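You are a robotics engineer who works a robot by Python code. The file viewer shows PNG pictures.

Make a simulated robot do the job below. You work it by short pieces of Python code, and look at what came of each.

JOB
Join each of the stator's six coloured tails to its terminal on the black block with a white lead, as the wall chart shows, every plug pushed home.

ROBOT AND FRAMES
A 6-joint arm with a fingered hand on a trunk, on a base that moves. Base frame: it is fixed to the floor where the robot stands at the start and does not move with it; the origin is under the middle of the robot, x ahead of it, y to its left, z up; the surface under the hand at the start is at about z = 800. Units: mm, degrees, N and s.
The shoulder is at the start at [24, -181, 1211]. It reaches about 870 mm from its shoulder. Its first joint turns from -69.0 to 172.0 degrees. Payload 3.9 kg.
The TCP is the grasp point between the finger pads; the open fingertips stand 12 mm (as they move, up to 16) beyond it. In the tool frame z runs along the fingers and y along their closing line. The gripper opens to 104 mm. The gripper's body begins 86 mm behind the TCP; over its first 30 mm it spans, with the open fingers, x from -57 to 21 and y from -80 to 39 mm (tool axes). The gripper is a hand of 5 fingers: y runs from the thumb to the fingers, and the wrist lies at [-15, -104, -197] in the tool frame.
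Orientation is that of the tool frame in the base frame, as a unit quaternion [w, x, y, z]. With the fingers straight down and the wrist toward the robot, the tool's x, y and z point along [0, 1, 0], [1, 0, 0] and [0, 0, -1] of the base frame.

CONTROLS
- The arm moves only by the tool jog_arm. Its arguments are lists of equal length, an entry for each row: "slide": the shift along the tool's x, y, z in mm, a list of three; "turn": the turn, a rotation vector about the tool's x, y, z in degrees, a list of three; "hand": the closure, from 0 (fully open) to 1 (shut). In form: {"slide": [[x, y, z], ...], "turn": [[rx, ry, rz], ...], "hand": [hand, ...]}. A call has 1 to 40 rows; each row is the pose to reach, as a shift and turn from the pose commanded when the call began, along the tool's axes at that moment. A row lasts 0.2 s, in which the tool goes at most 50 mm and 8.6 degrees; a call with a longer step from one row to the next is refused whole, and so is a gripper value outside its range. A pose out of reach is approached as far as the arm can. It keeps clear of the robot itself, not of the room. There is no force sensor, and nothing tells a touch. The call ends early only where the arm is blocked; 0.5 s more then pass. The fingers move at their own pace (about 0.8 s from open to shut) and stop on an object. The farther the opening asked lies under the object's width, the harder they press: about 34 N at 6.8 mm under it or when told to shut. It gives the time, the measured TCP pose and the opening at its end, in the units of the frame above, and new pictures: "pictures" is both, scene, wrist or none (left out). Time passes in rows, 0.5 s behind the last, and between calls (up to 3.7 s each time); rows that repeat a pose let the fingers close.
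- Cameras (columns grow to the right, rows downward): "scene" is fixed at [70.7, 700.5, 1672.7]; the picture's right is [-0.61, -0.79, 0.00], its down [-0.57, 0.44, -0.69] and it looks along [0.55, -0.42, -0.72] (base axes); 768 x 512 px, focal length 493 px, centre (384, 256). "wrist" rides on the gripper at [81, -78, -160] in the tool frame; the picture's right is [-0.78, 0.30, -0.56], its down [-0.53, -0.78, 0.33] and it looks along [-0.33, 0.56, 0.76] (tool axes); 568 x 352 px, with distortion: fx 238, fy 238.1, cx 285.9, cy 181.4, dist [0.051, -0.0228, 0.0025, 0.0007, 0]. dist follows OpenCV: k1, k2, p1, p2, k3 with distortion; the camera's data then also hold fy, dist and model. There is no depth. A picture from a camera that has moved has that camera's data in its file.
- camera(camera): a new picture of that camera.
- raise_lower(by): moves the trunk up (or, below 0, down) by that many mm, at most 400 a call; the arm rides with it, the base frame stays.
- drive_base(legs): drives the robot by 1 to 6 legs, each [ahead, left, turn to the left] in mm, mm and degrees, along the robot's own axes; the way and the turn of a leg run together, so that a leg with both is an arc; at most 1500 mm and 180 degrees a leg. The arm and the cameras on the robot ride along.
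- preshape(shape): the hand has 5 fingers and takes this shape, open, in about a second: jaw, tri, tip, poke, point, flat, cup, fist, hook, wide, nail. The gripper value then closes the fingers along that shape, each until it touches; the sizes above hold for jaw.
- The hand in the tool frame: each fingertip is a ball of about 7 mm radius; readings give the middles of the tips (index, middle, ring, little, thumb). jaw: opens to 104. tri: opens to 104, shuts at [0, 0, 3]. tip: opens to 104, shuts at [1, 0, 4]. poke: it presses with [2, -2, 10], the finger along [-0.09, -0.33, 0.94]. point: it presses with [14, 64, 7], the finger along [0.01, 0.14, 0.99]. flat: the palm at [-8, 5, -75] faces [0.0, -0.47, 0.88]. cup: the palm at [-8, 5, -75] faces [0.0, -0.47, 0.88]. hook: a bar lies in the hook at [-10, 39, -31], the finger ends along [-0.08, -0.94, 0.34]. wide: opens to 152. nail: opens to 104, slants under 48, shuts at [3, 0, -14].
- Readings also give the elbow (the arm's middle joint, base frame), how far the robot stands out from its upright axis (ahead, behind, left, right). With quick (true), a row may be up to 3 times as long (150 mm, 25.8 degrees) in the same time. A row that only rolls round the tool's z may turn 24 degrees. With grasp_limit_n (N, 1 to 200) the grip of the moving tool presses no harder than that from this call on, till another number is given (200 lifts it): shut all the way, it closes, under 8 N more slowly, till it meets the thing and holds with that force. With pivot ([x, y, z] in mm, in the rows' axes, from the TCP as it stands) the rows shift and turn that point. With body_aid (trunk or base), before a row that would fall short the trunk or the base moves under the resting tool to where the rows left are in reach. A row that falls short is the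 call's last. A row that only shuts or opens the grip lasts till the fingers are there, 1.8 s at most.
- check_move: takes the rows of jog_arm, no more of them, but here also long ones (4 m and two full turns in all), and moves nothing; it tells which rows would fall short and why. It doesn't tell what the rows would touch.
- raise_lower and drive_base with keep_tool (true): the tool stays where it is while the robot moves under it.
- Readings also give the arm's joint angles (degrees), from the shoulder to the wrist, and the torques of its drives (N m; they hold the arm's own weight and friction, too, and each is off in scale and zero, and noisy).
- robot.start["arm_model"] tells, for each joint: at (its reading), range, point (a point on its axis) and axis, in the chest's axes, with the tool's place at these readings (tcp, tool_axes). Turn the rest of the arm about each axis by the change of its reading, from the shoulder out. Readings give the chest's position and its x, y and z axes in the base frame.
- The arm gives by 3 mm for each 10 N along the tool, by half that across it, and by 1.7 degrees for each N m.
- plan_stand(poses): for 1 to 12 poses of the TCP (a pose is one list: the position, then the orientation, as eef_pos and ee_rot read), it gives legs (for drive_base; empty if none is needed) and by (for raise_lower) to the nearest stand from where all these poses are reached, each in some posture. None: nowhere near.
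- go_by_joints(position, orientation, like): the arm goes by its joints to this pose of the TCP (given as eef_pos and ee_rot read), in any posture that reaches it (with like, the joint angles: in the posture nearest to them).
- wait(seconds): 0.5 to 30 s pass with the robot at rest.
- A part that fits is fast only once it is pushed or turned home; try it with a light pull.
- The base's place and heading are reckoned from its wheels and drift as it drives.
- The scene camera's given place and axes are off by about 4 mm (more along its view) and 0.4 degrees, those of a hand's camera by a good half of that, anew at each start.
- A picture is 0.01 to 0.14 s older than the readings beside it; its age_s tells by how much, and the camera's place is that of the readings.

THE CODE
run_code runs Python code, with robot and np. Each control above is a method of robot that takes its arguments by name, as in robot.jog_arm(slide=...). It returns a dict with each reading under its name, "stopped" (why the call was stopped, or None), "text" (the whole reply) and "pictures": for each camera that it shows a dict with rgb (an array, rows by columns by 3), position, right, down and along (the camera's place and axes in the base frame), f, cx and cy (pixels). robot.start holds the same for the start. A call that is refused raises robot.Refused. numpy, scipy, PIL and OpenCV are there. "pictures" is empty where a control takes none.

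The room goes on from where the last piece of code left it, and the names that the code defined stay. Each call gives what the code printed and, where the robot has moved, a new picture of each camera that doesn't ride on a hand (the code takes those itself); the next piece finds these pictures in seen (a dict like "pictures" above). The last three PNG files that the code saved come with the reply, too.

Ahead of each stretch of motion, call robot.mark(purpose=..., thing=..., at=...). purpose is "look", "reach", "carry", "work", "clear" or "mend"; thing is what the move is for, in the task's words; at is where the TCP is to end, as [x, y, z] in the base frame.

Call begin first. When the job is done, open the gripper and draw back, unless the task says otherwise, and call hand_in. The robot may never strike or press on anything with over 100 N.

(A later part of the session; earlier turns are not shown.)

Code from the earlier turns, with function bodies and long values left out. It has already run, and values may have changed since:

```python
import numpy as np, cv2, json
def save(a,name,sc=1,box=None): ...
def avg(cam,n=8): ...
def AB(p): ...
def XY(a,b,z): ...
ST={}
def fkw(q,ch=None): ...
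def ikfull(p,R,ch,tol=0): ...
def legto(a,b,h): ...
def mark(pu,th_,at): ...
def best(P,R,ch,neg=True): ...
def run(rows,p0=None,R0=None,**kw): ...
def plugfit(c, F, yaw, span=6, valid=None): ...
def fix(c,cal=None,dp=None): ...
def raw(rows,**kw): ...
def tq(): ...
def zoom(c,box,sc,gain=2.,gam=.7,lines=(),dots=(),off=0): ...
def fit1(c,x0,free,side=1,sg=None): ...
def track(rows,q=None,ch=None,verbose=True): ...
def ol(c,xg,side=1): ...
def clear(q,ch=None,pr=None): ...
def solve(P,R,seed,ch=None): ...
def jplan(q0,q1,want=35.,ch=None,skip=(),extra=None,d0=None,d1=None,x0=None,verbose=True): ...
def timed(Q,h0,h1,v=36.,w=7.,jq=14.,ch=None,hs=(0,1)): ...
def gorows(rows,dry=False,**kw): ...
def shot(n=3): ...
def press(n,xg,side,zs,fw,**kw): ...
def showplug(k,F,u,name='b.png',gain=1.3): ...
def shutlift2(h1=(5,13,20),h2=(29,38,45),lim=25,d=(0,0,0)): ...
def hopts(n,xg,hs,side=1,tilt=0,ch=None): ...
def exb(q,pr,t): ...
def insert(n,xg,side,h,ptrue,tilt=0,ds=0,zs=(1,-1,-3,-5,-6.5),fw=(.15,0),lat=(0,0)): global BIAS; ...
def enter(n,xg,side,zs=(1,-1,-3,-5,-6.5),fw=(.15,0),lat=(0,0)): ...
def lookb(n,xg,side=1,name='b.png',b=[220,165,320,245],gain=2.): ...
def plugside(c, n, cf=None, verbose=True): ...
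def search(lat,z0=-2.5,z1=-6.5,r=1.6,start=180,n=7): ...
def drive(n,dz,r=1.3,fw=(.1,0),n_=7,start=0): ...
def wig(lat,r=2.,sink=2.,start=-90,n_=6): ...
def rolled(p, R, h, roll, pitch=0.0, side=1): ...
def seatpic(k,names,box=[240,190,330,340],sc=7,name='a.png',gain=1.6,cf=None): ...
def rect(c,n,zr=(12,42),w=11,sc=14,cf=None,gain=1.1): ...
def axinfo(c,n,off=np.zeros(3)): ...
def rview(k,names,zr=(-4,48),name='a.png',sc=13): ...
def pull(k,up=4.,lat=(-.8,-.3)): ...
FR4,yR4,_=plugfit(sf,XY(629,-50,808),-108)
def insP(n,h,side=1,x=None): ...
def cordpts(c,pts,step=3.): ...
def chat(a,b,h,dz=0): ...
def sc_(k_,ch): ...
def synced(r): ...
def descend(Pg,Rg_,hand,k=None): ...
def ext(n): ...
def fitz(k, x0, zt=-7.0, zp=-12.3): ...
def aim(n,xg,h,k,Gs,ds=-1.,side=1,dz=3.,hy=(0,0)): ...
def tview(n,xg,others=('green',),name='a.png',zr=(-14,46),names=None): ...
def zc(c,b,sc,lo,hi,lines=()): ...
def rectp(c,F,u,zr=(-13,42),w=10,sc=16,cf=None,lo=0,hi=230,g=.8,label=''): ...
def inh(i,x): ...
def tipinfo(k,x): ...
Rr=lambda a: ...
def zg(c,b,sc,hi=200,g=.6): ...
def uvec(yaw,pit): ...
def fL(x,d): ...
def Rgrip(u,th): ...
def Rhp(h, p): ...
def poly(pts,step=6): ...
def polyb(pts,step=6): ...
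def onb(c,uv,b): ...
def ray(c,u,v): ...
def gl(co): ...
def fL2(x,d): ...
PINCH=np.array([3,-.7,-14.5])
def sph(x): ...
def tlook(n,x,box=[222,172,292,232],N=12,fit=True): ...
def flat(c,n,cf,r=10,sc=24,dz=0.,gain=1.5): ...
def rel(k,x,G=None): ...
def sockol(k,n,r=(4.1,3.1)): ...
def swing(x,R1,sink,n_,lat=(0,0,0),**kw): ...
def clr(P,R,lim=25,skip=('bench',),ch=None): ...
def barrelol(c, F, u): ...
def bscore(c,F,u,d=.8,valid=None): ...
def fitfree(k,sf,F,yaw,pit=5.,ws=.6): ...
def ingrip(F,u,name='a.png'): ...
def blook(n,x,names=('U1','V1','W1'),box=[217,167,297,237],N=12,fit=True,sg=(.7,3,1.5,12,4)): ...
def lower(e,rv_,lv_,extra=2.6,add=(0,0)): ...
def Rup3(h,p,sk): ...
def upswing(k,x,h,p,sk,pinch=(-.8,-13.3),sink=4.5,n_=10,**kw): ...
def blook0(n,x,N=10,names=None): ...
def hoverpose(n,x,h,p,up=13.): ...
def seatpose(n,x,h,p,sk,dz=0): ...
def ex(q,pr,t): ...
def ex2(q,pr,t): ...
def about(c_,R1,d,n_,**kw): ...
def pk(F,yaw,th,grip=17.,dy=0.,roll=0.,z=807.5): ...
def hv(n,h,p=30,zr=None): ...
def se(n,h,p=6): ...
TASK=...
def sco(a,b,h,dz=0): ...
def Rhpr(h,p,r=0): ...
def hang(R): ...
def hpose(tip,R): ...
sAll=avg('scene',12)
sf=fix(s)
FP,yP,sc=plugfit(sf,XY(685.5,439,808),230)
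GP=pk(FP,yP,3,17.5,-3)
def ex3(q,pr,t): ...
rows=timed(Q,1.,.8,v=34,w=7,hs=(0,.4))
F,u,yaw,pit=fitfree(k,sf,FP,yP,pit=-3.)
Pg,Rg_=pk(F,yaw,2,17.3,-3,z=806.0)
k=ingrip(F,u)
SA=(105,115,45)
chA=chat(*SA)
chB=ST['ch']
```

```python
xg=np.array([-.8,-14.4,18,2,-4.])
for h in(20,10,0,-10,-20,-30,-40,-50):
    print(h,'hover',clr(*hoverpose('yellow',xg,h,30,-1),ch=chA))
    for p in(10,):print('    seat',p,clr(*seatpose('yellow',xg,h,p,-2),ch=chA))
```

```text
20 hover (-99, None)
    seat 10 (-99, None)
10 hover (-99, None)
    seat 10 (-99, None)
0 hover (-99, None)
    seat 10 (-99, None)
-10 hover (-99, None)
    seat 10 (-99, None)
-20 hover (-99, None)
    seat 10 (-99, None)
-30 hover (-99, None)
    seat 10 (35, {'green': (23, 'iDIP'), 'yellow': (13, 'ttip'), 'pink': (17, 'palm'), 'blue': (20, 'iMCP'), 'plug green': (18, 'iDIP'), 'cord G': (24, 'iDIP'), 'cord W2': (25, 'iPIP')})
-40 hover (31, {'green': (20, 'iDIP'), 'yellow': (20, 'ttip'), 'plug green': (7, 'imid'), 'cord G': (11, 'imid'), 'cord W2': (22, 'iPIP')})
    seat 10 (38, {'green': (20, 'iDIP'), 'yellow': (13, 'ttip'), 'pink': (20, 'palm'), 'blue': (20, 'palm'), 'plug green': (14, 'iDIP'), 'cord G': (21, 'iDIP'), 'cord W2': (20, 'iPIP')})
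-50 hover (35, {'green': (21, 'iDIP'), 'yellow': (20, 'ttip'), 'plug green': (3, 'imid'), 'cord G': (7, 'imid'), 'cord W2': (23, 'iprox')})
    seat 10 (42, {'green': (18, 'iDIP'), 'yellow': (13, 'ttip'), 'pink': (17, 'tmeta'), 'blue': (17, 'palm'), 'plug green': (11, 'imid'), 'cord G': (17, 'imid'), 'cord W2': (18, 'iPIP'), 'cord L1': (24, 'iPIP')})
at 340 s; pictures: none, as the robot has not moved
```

```python
for st in[(105,115,45),(100,105,40),(110,125,40),(90,100,42)]:
  ch=chat(*st);print(st)
  for h in(-20,-28,-36):
    for p in(28,):
        P,R=hoverpose('yellow',xg,h,p,-1);print(' ',h,p,[q.round().tolist() for q in ikfull(P,R,ch)],clr(P,R,ch=ch,lim=20))
```

```text
(105, 115, 45)
  -20 28 [] (-99, None)
  -28 28 [] (-99, None)
  -36 28 [[-10.0, 61.0, 114.0, -7.0, -63.0, 6.0]] (30, {'yellow': (20, 'ttip'), 'plug green': (8, 'iDIP'), 'cord G': (13, 'iDIP')})
(100, 105, 40)
  -20 28 [[-2.0, 53.0, 112.0, 5.0, -48.0, -18.0], [-1.0, 79.0, 106.0, -157.0, 41.0, 170.0]] (32, {'yellow': (20, 'ttip'), 'plug green': (13, 'iDIP'), 'cord G': (18, 'iDIP')})
  -28 28 [[4.0, 44.0, 111.0, -2.0, -57.0, -22.0], [4.0, 71.0, 108.0, -162.0, 53.0, 168.0]] (33, {'yellow': (20, 'ttip'), 'plug green': (10, 'iDIP'), 'cord G': (15, 'iDIP')})
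  -36 28 [[9.0, 36.0, 109.0, -10.0, -64.0, -23.0], [10.0, 63.0, 108.0, -169.0, 64.0, 167.0]] (35, {'yellow': (20, 'ttip'), 'plug green': (8, 'iDIP'), 'cord G': (13, 'iDIP')})
(110, 125, 40)
  -20 28 [[-18.0, 72.0, 112.0, -4.0, -41.0, 10.0], [-24.0, 80.0, 111.0, -10.0, -39.0, 25.0]] (31, {'yellow': (20, 'ttip'), 'plug green': (13, 'iDIP'), 'cord G': (18, 'iDIP')})
  -28 28 [[-4.0, 82.0, 110.0, -163.0, 50.0, -178.0], [-4.0, 53.0, 114.0, -2.0, -55.0, -10.0]] (30, {'yellow': (20, 'ttip'), 'plug green': (10, 'iDIP'), 'cord G': (15, 'iDIP')})
  -36 28 [[3.0, 43.0, 112.0, -8.0, -64.0, -16.0], [3.0, 72.0, 111.0, -167.0, 62.0, 176.0]] (32, {'yellow': (20, 'ttip'), 'plug green': (8, 'iDIP'), 'cord G': (13, 'iDIP')})
(90, 100, 42)
  -20 28 [[-6.0, 59.0, 110.0, 3.0, -45.0, -11.0], [-5.0, 84.0, 105.0, -159.0, 39.0, 178.0]] (33, {'yellow': (20, 'ttip'), 'plug green': (13, 'iDIP'), 'cord G': (18, 'iDIP')})
  -28 28 [[2.0, 48.0, 110.0, -2.0, -56.0, -16.0], [2.0, 75.0, 106.0, -162.0, 52.0, 173.0]] (34, {'yellow': (20, 'ttip'), 'plug green': (10, 'iDIP'), 'cord G': (15, 'iDIP')})
  -36 28 [[8.0, 40.0, 108.0, -10.0, -64.0, -19.0], [8.0, 67.0, 107.0, -168.0, 63.0, 170.0]] (36, {'yellow': (20, 'ttip'), 'plug green': (8, 'iDIP'), 'cord G': (13, 'iDIP')})
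at 340 s; pictures: none, as the robot has not moved
```

```python
F4,y4,sc=plugfit(fix(sAll),FR4,yR4);print(AB(F4),y4,sc)
TASK['yel']=[[hv('yellow',h,28),se('yellow',h,10)] for h in(-30,)]
TASK['pink']=[[hv('pink',h,28),se('pink',h,8)] for h in(-40,-30)]
TASK['R4']=[[pk(F4,y4,th,17.,dy)] for th in(2,8) for dy in(0,-8)]
TASK.pop('L6',None)
for st in[(100,105,40),(98,105,43),(95,95,44),(100,85,45),(110,80,45),(110,90,42),(115,60,47)]:print(st,sco(*st))
ch=chat(100,95,43)
for th in(2,8):
    for dy in(0,-8,-15):print(th,dy,clr(*pk(F4,y4,th,17.,dy),ch=ch,lim=20),best(*pk(F4,y4,th,17.,dy),ch)[1])
```

```text
[628.4 -43.5 808. ] -105.71260117104362 115.58154
(100, 105, 40) {'V1': 25, 'W1': 22, 'yel': 32, 'pink': 25, 'blue': 18, 'R4': 0, 'mid': 26}
(98, 105, 43) {'V1': 21, 'W1': 18, 'yel': 30, 'pink': 26, 'blue': 24, 'R4': 5, 'mid': 30}
(95, 95, 44) {'V1': 20, 'W1': 17, 'yel': 31, 'pink': 27, 'blue': 24, 'R4': 5, 'mid': 30}
(100, 85, 45) {'V1': 19, 'W1': 16, 'yel': 30, 'pink': 26, 'blue': 23, 'R4': 7, 'mid': 30}
(110, 80, 45) {'V1': 20, 'W1': 16, 'yel': 28, 'pink': 25, 'blue': 20, 'R4': 9, 'mid': 28}
(110, 90, 42) {'V1': 23, 'W1': 20, 'yel': 29, 'pink': 23, 'blue': 16, 'R4': 4, 'mid': 25}
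(115, 60, 47) {'V1': 18, 'W1': 15, 'yel': 27, 'pink': 25, 'blue': 18, 'R4': 12, 'mid': 27}
2 0 (-1, {'cord V2': (4, 'ttip')}) [  11.6   47.3   82.1   77.5 -116.1 -117.9]
2 -8 (4, {'cord V2': (6, 'ttip')}) [   9.2   50.2   82.8   82.8 -110.3 -111.3]
2 -15 (10, {'cord V2': (8, 'ttip')}) [   6.6   52.9   83.6   87.1 -104.6 -105.8]
8 0 (-7, {'stator': (17, 'flange2'), 'yellow': (18, 'wrist'), 'pink': (6, 'W'), 'cord V2': (4, 'ttip')}) [  15.5   43.1   79.4   70.  -122.3 -116.2]
8 -8 (-2, {'pink': (19, 'W'), 'cord V2': (6, 'ttip')}) [  13.7   45.8   79.6   75.8 -117.3 -109.1]
8 -15 (2, {'cord V2': (8, 'ttip')}) [  11.7   48.4   80.1   80.6 -112.5 -103.3]
at 340 s; pictures: none, as the robot has not moved
```

```python
SA=(108,85,44);chA=chat(*SA)
L=[]
for tip in[(780,450,830),(760,455,830)]:
    for h in range(55,96,10):
        for p in(35,42,50):
            for r in(0,15,30,45):
                R=Rhpr(h,p,r);P=hpose(XY(*tip),R);s0,q0=best(P,R,chB)
                if s0>8:L.append((s0,best(P,R,chA)[0],best(P,R,chat(164,126,48.5))[0],tip,h,p,r,AB(P).round().tolist()))
for l in sorted(L,key=lambda t:-min(t[:3]))[:6]:print(l)
for tip in[(610,390,802),(590,380,802)]:
    L=[]
    for h in range(50,101,10):
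        for p in(30,40,50):
            for r in(-15,0,15,30):
                R=Rhpr(h,p,r);P=hpose(XY(*tip),R);s0,q0=best(P,R,chA)
                if s0>8:L.append((s0,h,p,r,AB(P).round().tolist(),q0.round().tolist()))
    for l in sorted(L)[::-1][:5]:print(tip,l)
Phy,Rhy=hoverpose('yellow',xg,-31,28,14);print(best(Phy,Rhy,chA),AB(Phy))
```

```text
(21, 22, 29, (780, 450, 830), 75, 42, 30, [707.0, 410.0, 1207.0])
(20, 25, 33, (760, 455, 830), 85, 42, 45, [683.0, 424.0, 1216.0])
(19, 23, 26, (780, 450, 830), 75, 50, 45, [702.0, 427.0, 1219.0])
(23, 18, 23, (760, 455, 830), 85, 50, 45, [687.0, 418.0, 1219.0])
(19, 17, 23, (780, 450, 830), 65, 42, 15, [716.0, 397.0, 1202.0])
(17, 19, 20, (780, 450, 830), 65, 50, 30, [705.0, 417.0, 1212.0])
(610, 390, 802) (28, 90, 40, 30, [548.0, 333.0, 1178.0], [43.0, 33.0, 115.0, 103.0, -87.0, -67.0])
(610, 390, 802) (25, 90, 30, 30, [539.0, 342.0, 1174.0], [36.0, 35.0, 118.0, 106.0, -75.0, -77.0])
(610, 390, 802) (24, 80, 30, 0, [595.0, 310.0, 1164.0], [43.0, 39.0, 112.0, 104.0, -91.0, -97.0])
(610, 390, 802) (23, 80, 40, 15, [561.0, 323.0, 1173.0], [44.0, 33.0, 118.0, 98.0, -91.0, -73.0])
(610, 390, 802) (22, 80, 30, 15, [554.0, 329.0, 1167.0], [36.0, 38.0, 122.0, 100.0, -78.0, -82.0])
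(590, 380, 802) (26, 80, 30, 0, [575.0, 300.0, 1164.0], [39.0, 42.0, 118.0, 106.0, -87.0, -95.0])
(590, 380, 802) (23, 90, 40, 30, [528.0, 323.0, 1178.0], [40.0, 35.0, 120.0, 104.0, -84.0, -65.0])
(590, 380, 802) (20, 90, 30, 30, [519.0, 332.0, 1174.0], [34.0, 38.0, 123.0, 107.0, -72.0, -75.0])
(590, 380, 802) (20, 80, 40, 15, [541.0, 313.0, 1173.0], [41.0, 36.0, 123.0, 99.0, -88.0, -70.0])
(590, 380, 802) (19, 90, 40, 15, [554.0, 305.0, 1173.0], [45.0, 36.0, 113.0, 109.0, -95.0, -80.0])
(29, array([  0.4,  49.5, 114.6,  -4.9, -63.9, -11.7])) [ 815.7   34.5 1020.8]
at 340 s; pictures: none, as the robot has not moved
```

```python
RH=Rhpr(75,42,30);PH=hpose(XY(780,455,835),RH);qH=best(PH,RH,chB)[1];print(AB(PH),qH,AB(hang(RH)[0]))
p1=ST['cp']+[0,0,-1.8];R0=ST['cR'].copy()
lift=[(p1+XY(0,.3*i*i,8.*i),R0,1.) for i in range(1,4)];Ql,ok=track(lift)
def ex4(q,pr,t):
    a_,b_,z_=AB(pr[0]);return [max(0,-107-q[4]),.3*max(0,np.interp(z_,[850,1100,1200],[460,450,415])-b_)]
Q=jplan(Ql[-1],qH,want=40,extra=ex4,d0=XY(0,.2,1))
rowsL=timed(Q,1.,1.,v=30,w=7)
Qa=gorows(lift+rowsL,dry=True)
for (p,R,h),q in list(zip(lift+rowsL,Qa))[::2]:print(AB(p).round(),AB(p+R@PINCH+hang(R)[0]).round(),q.round())
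```

```text
[ 707.   414.6 1212.4] [ 34.7  64.8 122.1 106.2 -60.5 -56.7] [  77.2   52.5 -384.9]
rows 3 err 0 maxstep 1.1 margin 10.0 body 23.8 0 min|q6| 103.0 minq4 73.0 end [  35.2   10.6   74.8   47.7 -104.9  -76.2]
via [  2. -13.  11.   1. -25.   4.  -9.  -8.   9.   5.   0.   1.] cost 9.9
rows 20 err 0 maxstep 4.9 margin 8.0 body 23.8 0 min|q6| 60.0 minq4 73.0 end [ 34.7  64.8 122.1 106.2 -60.5 -56.7]
  near: {'bench': (2, 'itip', 0), 'plug W2': (28, 'wrist', 0), 'plug U1': (26, 'wrist', 0), 'cord W2': (22, 'wrist', 0), 'cord L1': (19, 'wrist', 0)}
every row is in reach
fingertips at the last pose, as now bent (base frame): [[577.0, 558.0, 1227.0], [600.0, 532.0, 1248.0], [611.0, 535.0, 1264.0], [617.0, 535.0, 1275.0], [607.0, 544.0, 1215.0]]
[694. 454. 798.] [745. 510. 386.] [  35.   11.   73.   47. -103.  -78.]
[694. 456. 814.] [745. 513. 402.] [  35.   11.   75.   48. -105.  -76.]
[694. 462. 836.] [745. 519. 426.] [  35.   11.   78.   51. -106.  -75.]
[697. 470. 891.] [749. 528. 486.] [  35.   15.   87.   59. -106.  -71.]
[704. 472. 947.] [758. 529. 549.] [  34.   21.   97.   68. -102.  -68.]
[ 709.  468. 1002.] [767. 522. 611.] [ 33.  28. 105.  77. -94. -65.]
[ 711.  458. 1058.] [774. 509. 672.] [ 32.  37. 111.  86. -84. -63.]
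[ 710.  446. 1113.] [778. 492. 730.] [ 32.  47. 116.  94. -75. -60.]
[ 709.  430. 1167.] [779. 473. 787.] [ 33.  56. 120. 101. -66. -58.]
[ 707.  416. 1208.] [780. 457. 830.] [ 34.  64. 122. 106. -61. -57.]
at 340 s; pictures: scene
```

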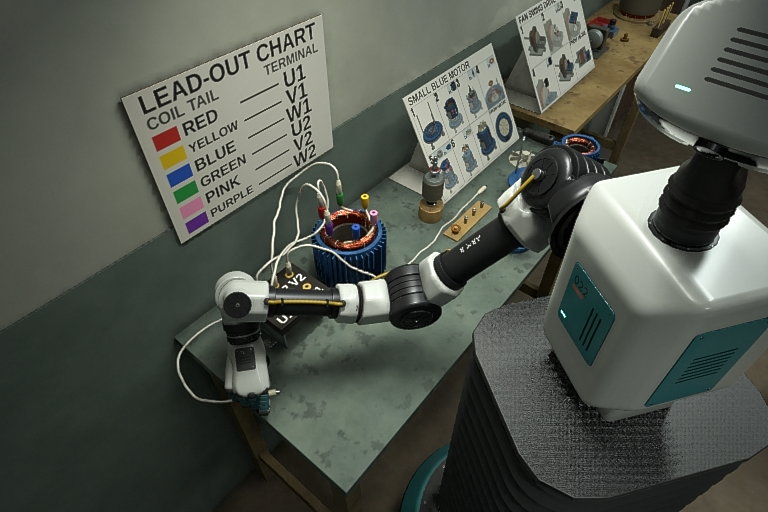

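```python
raw([(p1,None,.8),(p1,None,1.)],grasp_limit_n=5)
mark('carry','sixth white lead to the yellow tail',PH)
run(lift,ST['cp'],ST['cR'],grasp_limit_n=15)
k=shot(6);x,sc=fit1(k,xg,[0,1,2,3,4],sg=np.array([1,1.5,3,6,6]));print(x,sc,k['tips'])
box=[222,172,312,242]
save(np.hstack([zoom(k,box,10,gain=1.5),zoom(k,box,10,gain=1.5,lines=ol(k,x,1))]),'a.png')
```

```text
t 341.2 stopped None pos [571.3, 600.1, 792.4] AB [692.4 455.  792.4] gap 9.0 tips [3.0, 8.9, -13.7] [2.4, -13.2, -16.6] 
  q [34.1, 10.4, 0.0, 73.0, 47.0, -102.6, -78.1] tq [12.48, 4.82, 0.76, 6.09, -0.12, 0.3, -0.05] chest [169.6, 195.9, 1237.8]
  miss [-1.5  1.2  2.4] [-0.1  0.  -0.3]
t 342.2 stopped None pos [570.6, 602.0, 814.9] AB [692.2 457.  814.9] gap 6.2 tips [6.3, 8.8, -14.2] [1.5, -11.3, -16.5] 
  q [34.6, 10.6, 0.0, 76.5, 47.8, -105.5, -75.2] tq [14.58, 4.39, 0.78, 6.07, 0.29, 0.21, -0.01] chest [169.9, 196.1, 1237.8]
  miss [-1.6  0.5  0.9] [-0.2 -0.1 -0.2]
[ -0.2 -14.9  17.6  -9.  -12.4] 65.85187659890998 [[6.3, 8.8, -14.2], [-7.7, -2.6, -58.6], [-24.9, -5.1, -64.7], [-36.8, -5.7, -69.8], [1.5, -11.3, -16.5]]
at 342 s; pictures: scene, a.png
```

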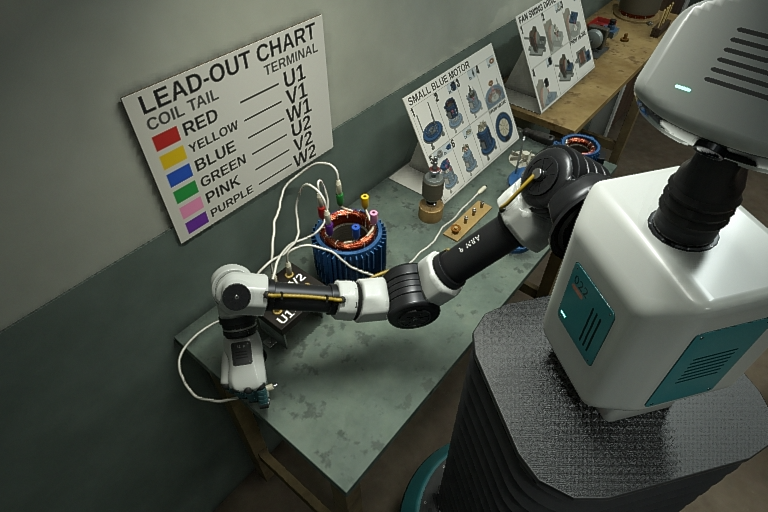

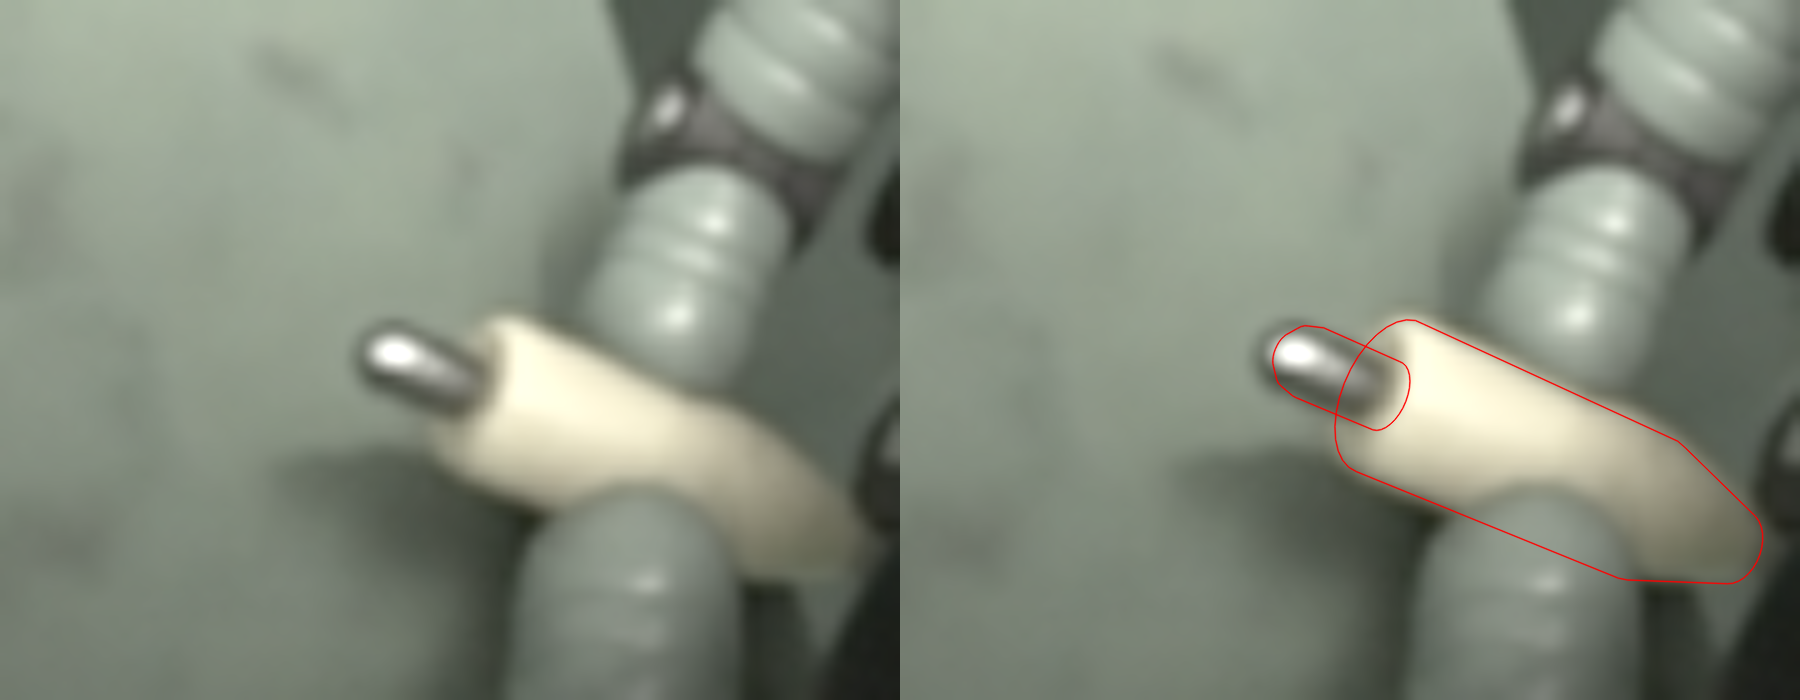

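```python
ut=np.array([np.cos(np.radians(12)),0,-np.sin(np.radians(12))])
for tip in[(660,410,802),(630,400,802)]:
    L=[]
    for h in range(40,131,10):
        for p in(10,20,30,40,50,60,70):
            for r in(-45,-30,-15,0,15,30,45,60):
                R=Rhpr(h,p,r);P=hpose(XY(*tip),R);s0,q0=best(P,R,chB)
                if s0>8:L.append((s0,h,p,r,AB(P).round().tolist(),q0.round().tolist()))
    for l in sorted(L)[::-1][:6]:print('B',tip,l)
chM=chat(164,126,48.5)
for pos in[(620,400,900),(600,390,980),(620,400,1040)]:
    L=[]
    for h in range(30,91,10):
        for p in(40,50,60,70,80):
            for r in(-15,0,15,30):
                R=Rhpr(h,p,r);P=XY(*pos);s0,q0=best(P,R,chB)
                if s0>8:L.append((min(s0,best(P,R,chA)[0],best(P,R,chM)[0]),h,p,r))
    print(pos,sorted(L)[::-1][:6])
```

```text
B (660, 410, 802) (17, 70, 30, -45, [711.0, 348.0, 1191.0], [40.0, 70.0, 127.0, 108.0, -92.0, -115.0])
B (660, 410, 802) (11, 80, 30, -45, [721.0, 358.0, 1191.0], [46.0, 60.0, 119.0, 109.0, -104.0, -124.0])
B (660, 410, 802) (9, 60, 70, 15, [606.0, 358.0, 1207.0], [52.0, 48.0, 135.0, 103.0, -103.0, -17.0])
B (660, 410, 802) (9, 60, 30, -45, [699.0, 340.0, 1191.0], [35.0, 80.0, 135.0, 106.0, -80.0, -104.0])
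B (660, 410, 802) (9, 50, 50, -30, [653.0, 333.0, 1195.0], [50.0, 58.0, 135.0, 106.0, -106.0, -62.0])
B (630, 400, 802) (9, 60, 40, -45, [662.0, 329.0, 1196.0], [48.0, 62.0, 135.0, 109.0, -105.0, -88.0])
(620, 400, 900) [(25, 90, 40, 30), (21, 80, 40, 30), (21, 80, 40, 15), (20, 90, 50, 30), (20, 80, 60, 30), (19, 80, 50, 30)]
(600, 390, 980) [(15, 90, 40, 15), (14, 90, 50, 30), (9, 90, 60, 30), (9, 80, 50, 15), (9, 80, 40, 15), (9, 80, 40, 0)]
(620, 400, 1040) [(14, 90, 50, 30), (11, 80, 50, 15), (10, 80, 60, 30), (10, 80, 40, 0), (9, 80, 40, 15), (7, 70, 70, 30)]
at 342 s; pictures: none, as the robot has not moved
```

```python
PM,RM=XY(622,402,895),Rhpr(82,48,26)
print([best(PM,RM,c)[0] for c in(chB,chM,chA)],clr(PM,RM,lim=40))
qM=best(PM,RM,chB)[1];qs=solve(ST['cp'],ST['cR'],ST['q'])
Q=jplan(qs,qM,want=35,extra=lambda q,pr,t:[max(0,-107-q[4])]);rows=timed(Q,1.,1.,v=26,w=6.5)
Qa=gorows(rows,dry=True)
for (p,R,h),q in list(zip(rows,Qa)):print(AB(p).round(),q.round())
print(legto(*SA))
```

```text
[22, 34, 26] (22, {})
via [  7. -12.  14. -12. -22.   2.   1.  -4.  17.  -7. -12.   1.] cost 2.6
rows 11 err 0 maxstep 10.5 margin 9.0 body 23.3 2 min|q6| 62.0 minq4 76.0 end [ -2.2  40.2 121.3  89.1 -61.9 -90.1]
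  near: {'bench': (23, 'itip', 0), 'cord L1': (29, 'wrist', 0)}
every row is in reach
fingertips at the last pose, as now bent (base frame): [[504.0, 521.0, 905.0], [522.0, 499.0, 944.0], [532.0, 506.0, 958.0], [538.0, 511.0, 969.0], [525.0, 518.0, 903.0]]
[693. 458. 819.] [  35.   11.   76.   48. -105.  -76.]
[690. 461. 833.] [  34.   11.   81.   48. -106.  -77.]
[687. 462. 853.] [  31.   11.   88.   50. -106.  -78.]
[684. 459. 869.] [  28.   13.   96.   52. -105.  -79.]
[679. 454. 881.] [  25.   15.  103.   56. -102.  -80.]
[672. 446. 890.] [ 20.  19. 109.  61. -97. -82.]
[659. 436. 897.] [ 15.  24. 114.  67. -90. -84.]
[642. 424. 900.] [  8.  30. 119.  74. -81. -86.]
[627. 412. 899.] [  2.  36. 121.  83. -70. -88.]
[623. 404. 897.] [ -1.  39. 121.  88. -64. -90.]
[622. 402. 895.] [ -2.  40. 121.  89. -62. -90.]
[-139.25118026616346, 28.691837579900078, -8.999999999999993]
at 342 s; pictures: scene
```

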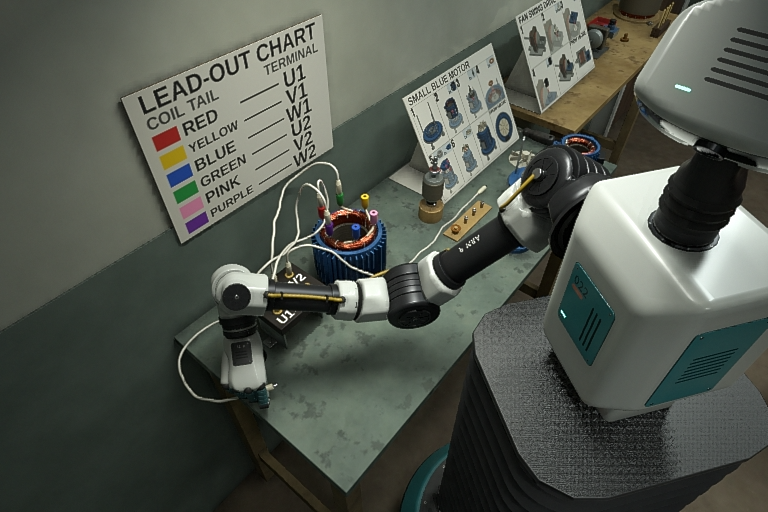

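```python
q=qM;okk=True
for t in np.linspace(0,1,6):
    ch=chat(220-112*t,168-83*t,53-9*t);q=solve(PM,RM,q,ch);c={n:(round(v[0]),v[1]) for n,v in clear(q,ch,(PM,RM)).items() if v[0]<45};print(q.round(),c);okk&=all(v[0]>15 for v in c.values())
assert okk
gorows(rows)
r=robot.drive_base(legs=[legto(*SA)],keep_tool=True);print(r['stopped']);synced(r);CURST=6
k=shot(4);x,sc=fit1(k,x,[0,1,2,3,4],sg=np.array([1,1.5,3,10,6]));print(x,sc,k['tips'])
save(np.hstack([zoom(k,box,10,gain=1.5),zoom(k,box,10,gain=1.5,lines=ol(k,x,1))]),'a.png')
s=avg('scene',4);save(zoom(s,[160,230,400,430],6,gain=1.3),'b.png')
```

```text
[ -2.  40. 121.  89. -63. -90.] {}
[  6.  32. 114.  86. -71. -92.] {}
[ 14.  26. 107.  83. -78. -94.] {}
[ 21.  21.  98.  80. -83. -98.] {}
[  28.   17.   89.   77.  -86. -101.] {}
[  35.   13.   79.   74.  -88. -106.] {}
rows 11 err 0 maxstep 10.5 margin 9.0 body 23.3 2 min|q6| 62.0 minq4 76.0 end [ -2.2  40.2 121.3  89.1 -61.9 -90.1]
  near: {'bench': (23, 'itip', 0), 'cord L1': (29, 'wrist', 0)}
t 345.5 stopped None pos [513.5, 533.3, 895.3] AB [621.  403.  895.3] gap 5.6 tips [3.9, 9.5, -14.3] [4.7, -10.8, -15.9] 
  q [-2.5, 40.0, 0.0, 122.2, 88.2, -61.7, -89.4] tq [6.16, 8.43, 0.68, 5.17, 0.42, 0.75, -0.06] chest [169.9, 194.9, 1238.2]
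  miss [-1.7  0.9 -0.1] [-0.  -0.2 -0.1]
None
t 349.3 stopped None pos [512.9, 536.8, 894.3] AB [621.2 406.6 894.3] gap 6.2 tips [3.9, 9.5, -14.3] [3.5, -10.9, -14.7] 
  q [34.7, 12.7, 0.0, 80.2, 73.3, -88.1, -105.2] tq [14.07, 4.47, 0.78, 6.28, 0.8, 0.61, 0.06] chest [76.4, 90.1, 1237.8]
[83.6, 108.7, 57.3]
[ -0.5 -14.2  17.4 -12.1  -7.9] 53.647558446049615 [[3.9, 9.5, -14.3], [-7.7, -2.6, -58.6], [-25.4, -4.8, -66.1], [-37.4, -5.2, -70.9], [3.5, -10.9, -14.7]]
at 349 s; pictures: scene, a.png, b.png
```

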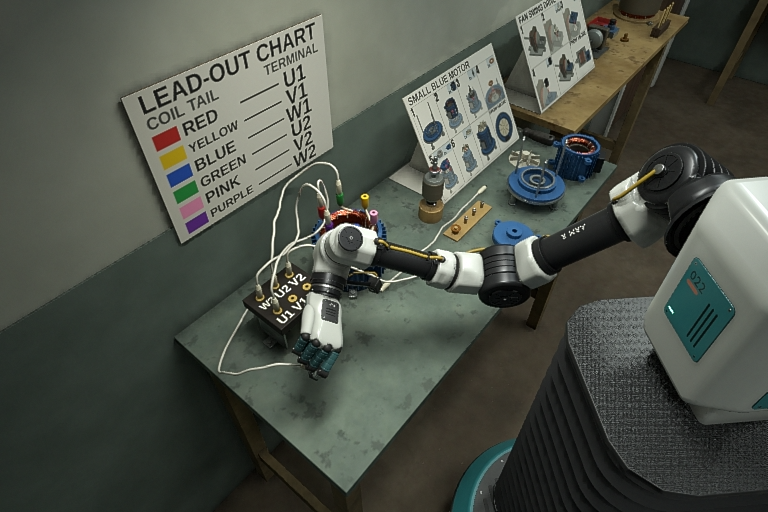

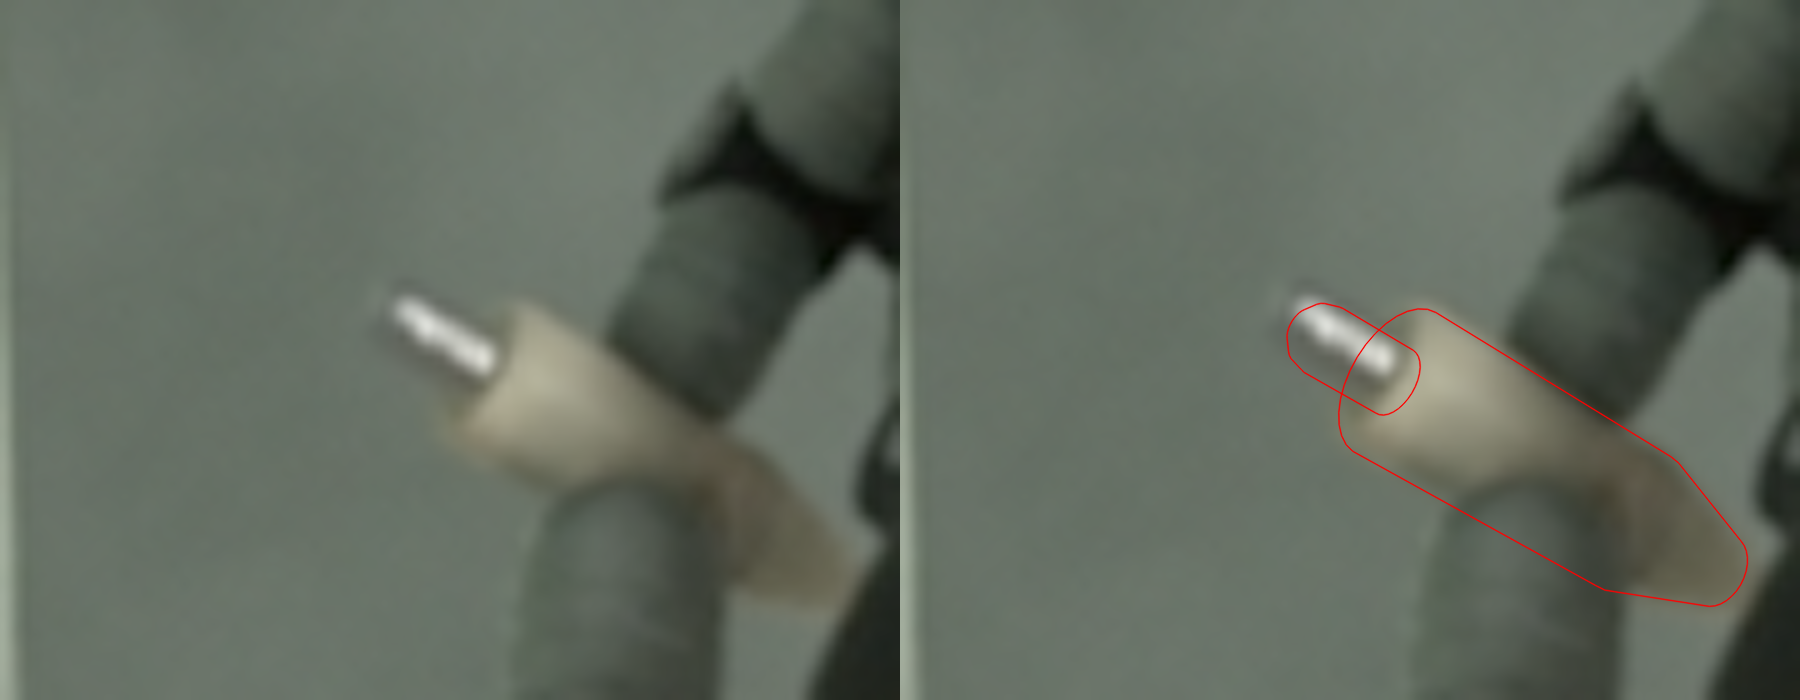

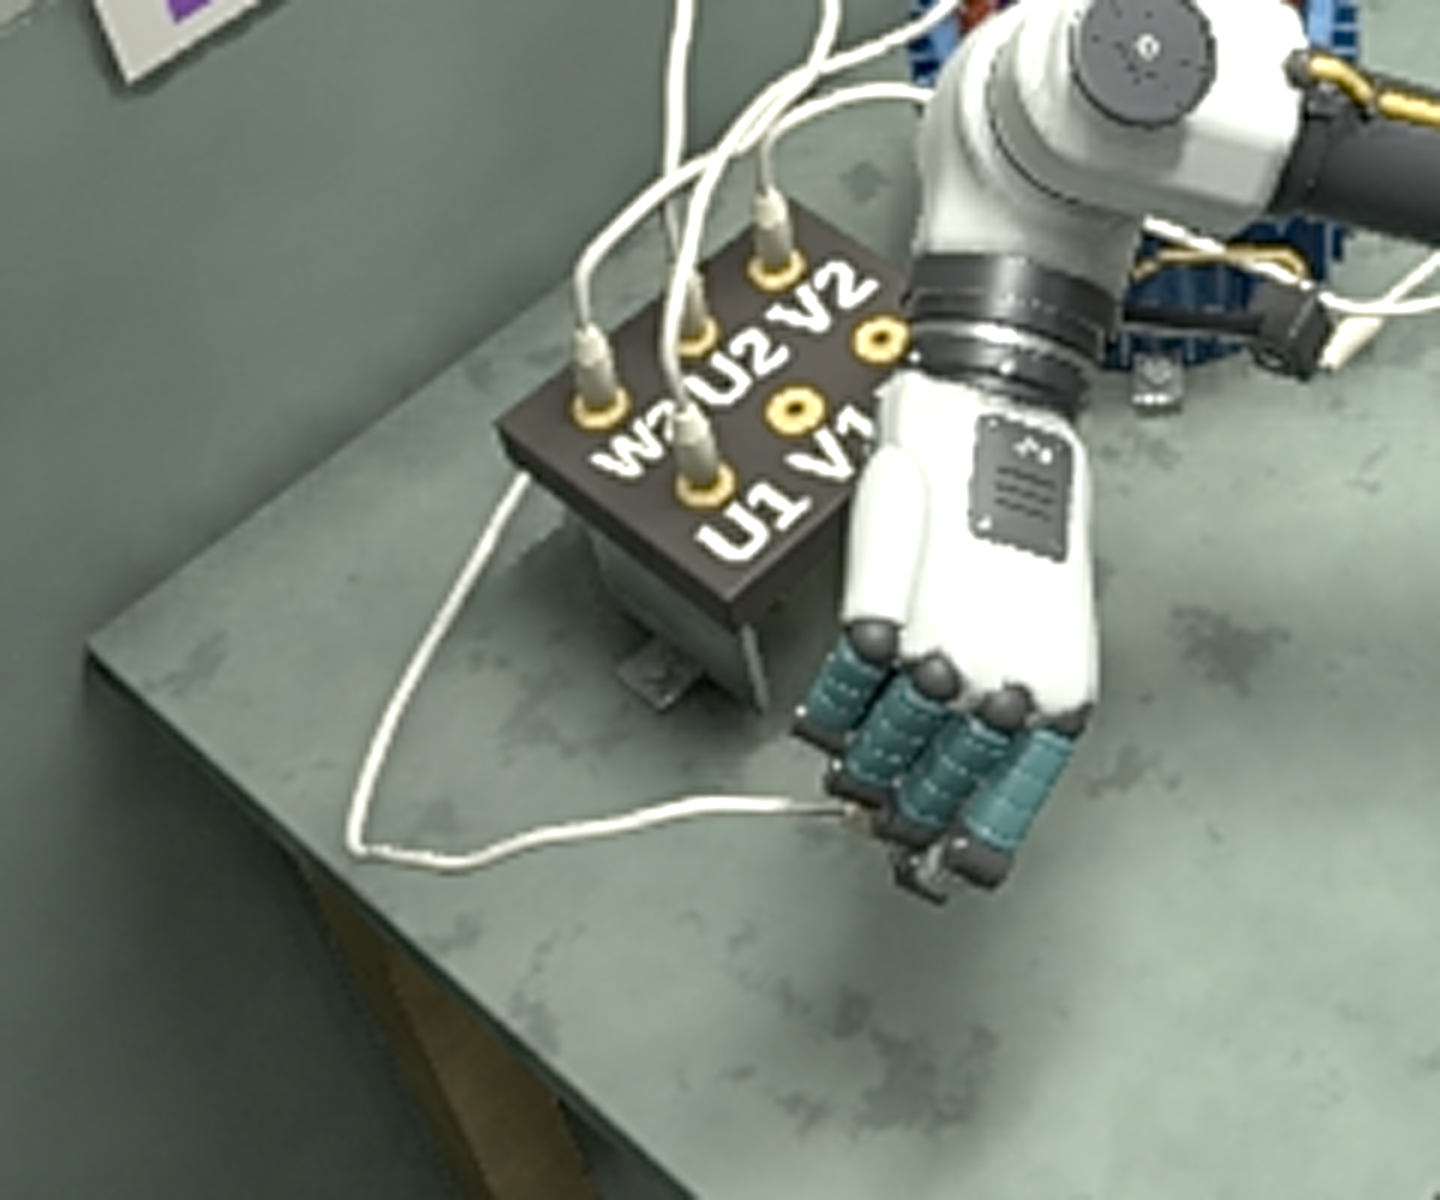

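```python
ch=ST['ch']
RT1=Rhpr(82,33,12);PT1=hpose(XY(605,398,815),RT1);print(AB(PT1),best(PT1,RT1,ch))
for pos in[(560,50),(550,10),(570,80)]:
    for yw_ in(215,230):
        print(pos,yw_,[best(*pk(XY(*pos,808),yw_,th,17.),ch)[0] for th in(-20,-10,3)],clr(*pk(XY(*pos,808),yw_,3,17.),lim=30))
for pos in[(570,220,1110),(565,120,980)]:
    L=[]
    for h in range(40,101,10):
        for p in(30,45,60,75,90):
            for r in(-30,-15,0,15,30):
                s0,q0=best(XY(*pos),Rhpr(h,p,r),ch)
                if s0>5:L.append((s0,h,p,r,q0.round().tolist()))
    print(pos,sorted(L)[::-1][:5])
```

```text
[ 568.   325.6 1191.1] (27, array([ 44.1,  36.4, 116.1, 103. , -87.2, -81.3]))
(560, 50) 215 [20, 29, 36] (36, {})
(560, 50) 230 [29, 33, 19] (19, {})
(550, 10) 215 [-99, -99, 34] (34, {})
(550, 10) 230 [-99, 31, 30] (30, {})
(570, 80) 215 [26, 31, 28] (28, {})
(570, 80) 230 [31, 32, 13] (13, {'stator': (22, 'wrist'), 'pink': (12, 'wrist')})
(570, 220, 1110) [(18, 70, 60, 15, [31.0, 59.0, 125.0, 108.0, -84.0, -62.0]), (17, 70, 45, -15, [31.0, 59.0, 126.0, 109.0, -90.0, -94.0]), (16, 60, 60, 0, [34.0, 53.0, 127.0, 102.0, -94.0, -62.0]), (15, 70, 75, 30, [37.0, 48.0, 123.0, 99.0, -99.0, -37.0]), (15, 60, 75, 30, [34.0, 51.0, 129.0, 93.0, -93.0, -28.0])]
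(565, 120, 980) [(21, 60, 90, 15, [12.0, 65.0, 122.0, 105.0, -90.0, -53.0]), (20, 70, 90, 30, [8.0, 70.0, 124.0, 106.0, -83.0, -51.0]), (20, 40, 90, 0, [8.0, 70.0, 124.0, 106.0, -83.0, -51.0]), (18, 60, 75, -15, [13.0, 65.0, 123.0, 107.0, -96.0, -85.0]), (18, 50, 90, 15, [4.0, 76.0, 125.0, 107.0, -74.0, -48.0])]
at 349 s; pictures: none, as the robot has not moved
```

```python
from scipy.interpolate import CubicSpline
def jspline(qs_,n=301):
    qs_=np.array(qs_);P=np.array([fkw(q,ST['ch'])[0] for q in qs_]);s_=np.r_[0,np.cumsum(np.sqrt(np.linalg.norm(np.diff(P,axis=0),axis=1)+2*np.abs(np.diff(qs_,axis=0)).max(1)))]
    return CubicSpline(s_,qs_,bc_type='natural')(np.linspace(0,s_[-1],n))
qs=solve(ST['cp'],ST['cR'],ST['q'])
PLY=pk(XY(552,35,808),222,-12,17.)
B_=lambda P,R:best(P,R,ST['ch'])[1]
vias=[qs,B_(XY(598,372,1060),Rhpr(82,40,20)),B_(PT1,RT1),B_(XY(572,225,1118),Rhpr(70,55,10)),B_(XY(565,120,985),Rhpr(52,85,5)),B_(PLY[0]+XY(0,8,55),PLY[1])]
Q=jspline(vias);rows=timed(Q,1.,1.,v=30,w=7)
Qa=gorows(rows,dry=True)
for (p,R,h),q in list(zip(rows,Qa))[::2]:print(AB(p).round(),AB(p+R@PINCH+hang(R)[0]).round(),q.round())
```

```text
Traceback (most recent call last):
  File "code309", line 9, in <module>
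    Q=jspline(vias);rows=timed(Q,1.,1.,v=30,w=7)
  File "code309", line 3, in jspline
    qs_=np.array(qs_);P=np.array([fkw(q,ST['ch'])[0] for q in qs_]);s_=np.r_[0,np.cumsum(np.sqrt(np.linalg.norm(np.diff(P,axis=0),axis=1)+2*np.abs(np.diff(qs_,axis=0)).max(1)))]
ValueError: setting an array element with a sequence. The requested array has an inhomogeneous shape after 1 dimensions. The detected shape was (6,) + inhomogeneous part.
at 349 s; pictures: none, as the robot has not moved
```

```python
print([None if v is None else v.round().tolist() for v in vias])
for th in(-12,-5,0):
  for yw_ in(222,230):
    for dz in(35,55):
        P,R=pk(XY(556,42,808),yw_,th,17.);print(th,yw_,dz,best(P+XY(0,8,dz),R,ch))
```

```text
[[35.0, 13.0, 79.0, 73.0, -88.0, -106.0], [37.0, 23.0, 104.0, 87.0, -91.0, -89.0], [44.0, 36.0, 116.0, 103.0, -87.0, -81.0], [31.0, 59.0, 125.0, 109.0, -83.0, -69.0], [7.0, 74.0, 124.0, 109.0, -79.0, -60.0], None]
-12 222 35 (25, array([-27.1,  82.3, 118.5, 105.5, -43.7, -82.7]))
-12 222 55 (-99, None)
-12 230 35 (27, array([-18.9,  72.5, 116.5, 101.1, -59.5, -87.4]))
-12 230 55 (25, array([-22.5,  82.5, 118.3, 109.3, -51.8, -88.9]))
-5 222 35 (28, array([-15.6,  68.7, 115.4,  97.5, -64.9, -75.6]))
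-5 222 55 (26, array([-18.2,  76.8, 117.3, 103.6, -59. , -75.4]))
-5 230 35 (30, array([-10. ,  62.5, 113.5,  95.3, -76.6, -81.2]))
-5 230 55 (28, array([-11.1,  68.3, 115.6,  99.8, -73. , -80. ]))
0 222 35 (31, array([ -9.5,  62.2, 112.6,  94.8, -76.5, -72.3]))
0 222 55 (29, array([-10.6,  67.8, 114.7,  99.2, -73.1, -71. ]))
0 230 35 (28, array([ -4.7,  56.8, 110.9,  92.4, -86.9, -77.7]))
0 230 55 (30, array([ -5.1,  61.3, 113.1,  96.3, -84.7, -76. ]))
at 349 s; pictures: none, as the robot has not moved
```

```python
PLY=pk(XY(562,55,808),228,-5,17.)
vias=[qs,B_(XY(598,372,1060),Rhpr(82,40,20)),B_(PT1,RT1),B_(XY(578,232,1115),Rhpr(72,55,10)),B_(XY(578,135,980),Rhpr(58,80,3)),B_(PLY[0]+XY(0,8,45),PLY[1])]
print([None if v is None else v.round().tolist() for v in vias])
Q=jspline(vias);rows=timed(Q,1.,1.,v=30,w=7)
Qa=gorows(rows,dry=True)
for (p,R,h),q in list(zip(rows,Qa))[::2]:print(AB(p).round(),AB(p+R@PINCH+hang(R)[0]).round(),q.round())
```

```text
[[35.0, 13.0, 79.0, 73.0, -88.0, -106.0], [37.0, 23.0, 104.0, 87.0, -91.0, -89.0], [44.0, 36.0, 116.0, 103.0, -87.0, -81.0], [33.0, 55.0, 122.0, 107.0, -88.0, -70.0], [13.0, 64.0, 121.0, 104.0, -90.0, -68.0], [-7.0, 61.0, 114.0, 94.0, -79.0, -78.0]]
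rows 28 err 0 maxstep 5.9 margin 21.0 body 26.2 0 min|q6| 79.0 minq4 80.0 end [ -6.9  60.6 113.5  93.9 -78.6 -77.7]
  near: {}
every row is in reach
fingertips at the last pose, as now bent (base frame): [[532.0, 206.0, 853.0], [545.0, 208.0, 899.0], [555.0, 221.0, 908.0], [561.0, 230.0, 914.0], [550.0, 197.0, 855.0]]
[621. 405. 900.] [672. 465. 510.] [  35.   13.   80.   74.  -88. -105.]
[619. 395. 946.] [669. 455. 557.] [  35.   16.   88.   77.  -90. -100.]
[ 610.  382. 1004.] [658. 444. 617.] [ 35.  19.  97.  82. -91. -94.]
[ 598.  372. 1061.] [644. 437. 678.] [ 37.  23. 104.  87. -91. -89.]
[ 587.  362. 1119.] [630. 430. 740.] [ 40.  27. 109.  93. -90. -86.]
[ 573.  344. 1174.] [613. 415. 798.] [ 43.  32. 114.  99. -88. -84.]
[ 569.  295. 1181.] [605. 366. 801.] [ 42.  43. 119. 106. -87. -77.]
[ 576.  252. 1139.] [613. 320. 751.] [ 37.  51. 121. 107. -88. -72.]
[ 579.  213. 1094.] [619. 279. 698.] [ 30.  57. 123. 107. -89. -69.]
[ 580.  176. 1047.] [621. 239. 643.] [ 23.  61. 123. 107. -90. -67.]
[579. 143. 997.] [621. 204. 586.] [ 16.  63. 122. 105. -90. -67.]
[578. 118. 943.] [622. 175. 529.] [  7.  64. 119. 102. -88. -70.]
[578.  99. 886.] [624. 153. 471.] [ -1.  62. 116.  98. -83. -74.]
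[577.  81. 844.] [624. 133. 429.] [ -6.  61. 114.  94. -79. -77.]
at 349 s; pictures: scene
```

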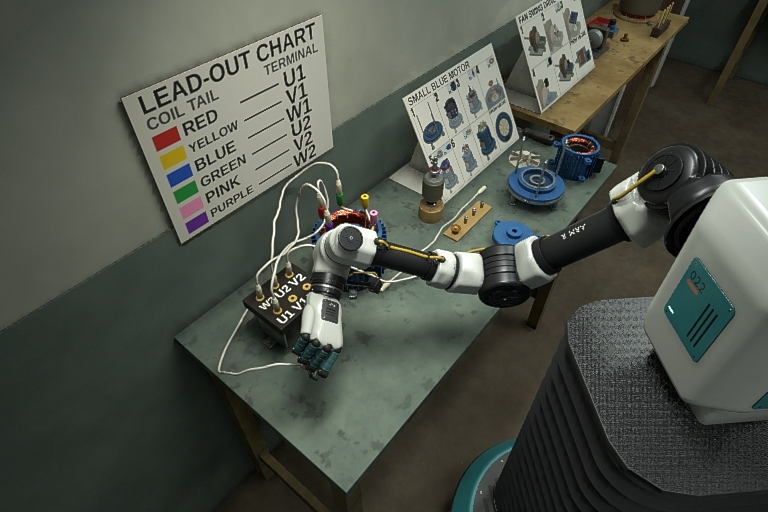

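```python
mark('carry','sixth white lead out from behind the block',PT1)
PT1=PT1+[0,0,8]
Q=jspline([qs,vias[1],B_(PT1,RT1)]);rows=timed(Q,1.,1.,v=28,w=7)
gorows(rows)
s=avg('scene',1);save(zoom(s,[160,130,460,430],4,gain=1.3),'b.png')
k=shot(1);x,sc=fit1(k,x,[0,1,2,3,4],sg=np.array([1,1.5,3,10,6]));print(x,sc,k['tips'])
save(np.hstack([zoom(k,box,10,gain=1.5),zoom(k,box,10,gain=1.5,lines=ol(k,x,1))]),'a.png')
```

```text
rows 14 err 0 maxstep 4.3 margin 24.0 body 26.2 0 min|q6| 88.0 minq4 80.0 end [ 45.4  36.3 115.9 103.1 -87.8 -80.4]
  near: {}
t 353.2 stopped None pos [478.2, 443.7, 1200.8] AB [ 566.3  323.8 1200.8] gap 5.6 tips [3.9, 9.5, -14.3] [3.6, -11.4, -15.2] 
  q [45.4, 36.5, 0.0, 116.6, 103.5, -87.6, -79.9] tq [12.03, 6.85, 0.72, 2.37, 0.18, 1.16, -0.03] chest [75.7, 88.2, 1236.9]
  miss [-1.4 -1.8  1.5] [ 0.1 -0.   0.2]
[ -0.8 -13.6  17.8 -13.    0.4] 53.47058728977176 [[3.9, 9.5, -14.3], [-7.7, -2.6, -58.6], [-25.4, -4.8, -66.1], [-37.4, -5.2, -70.9], [3.6, -11.4, -15.2]]
at 354 s; pictures: scene, b.png, a.png
```

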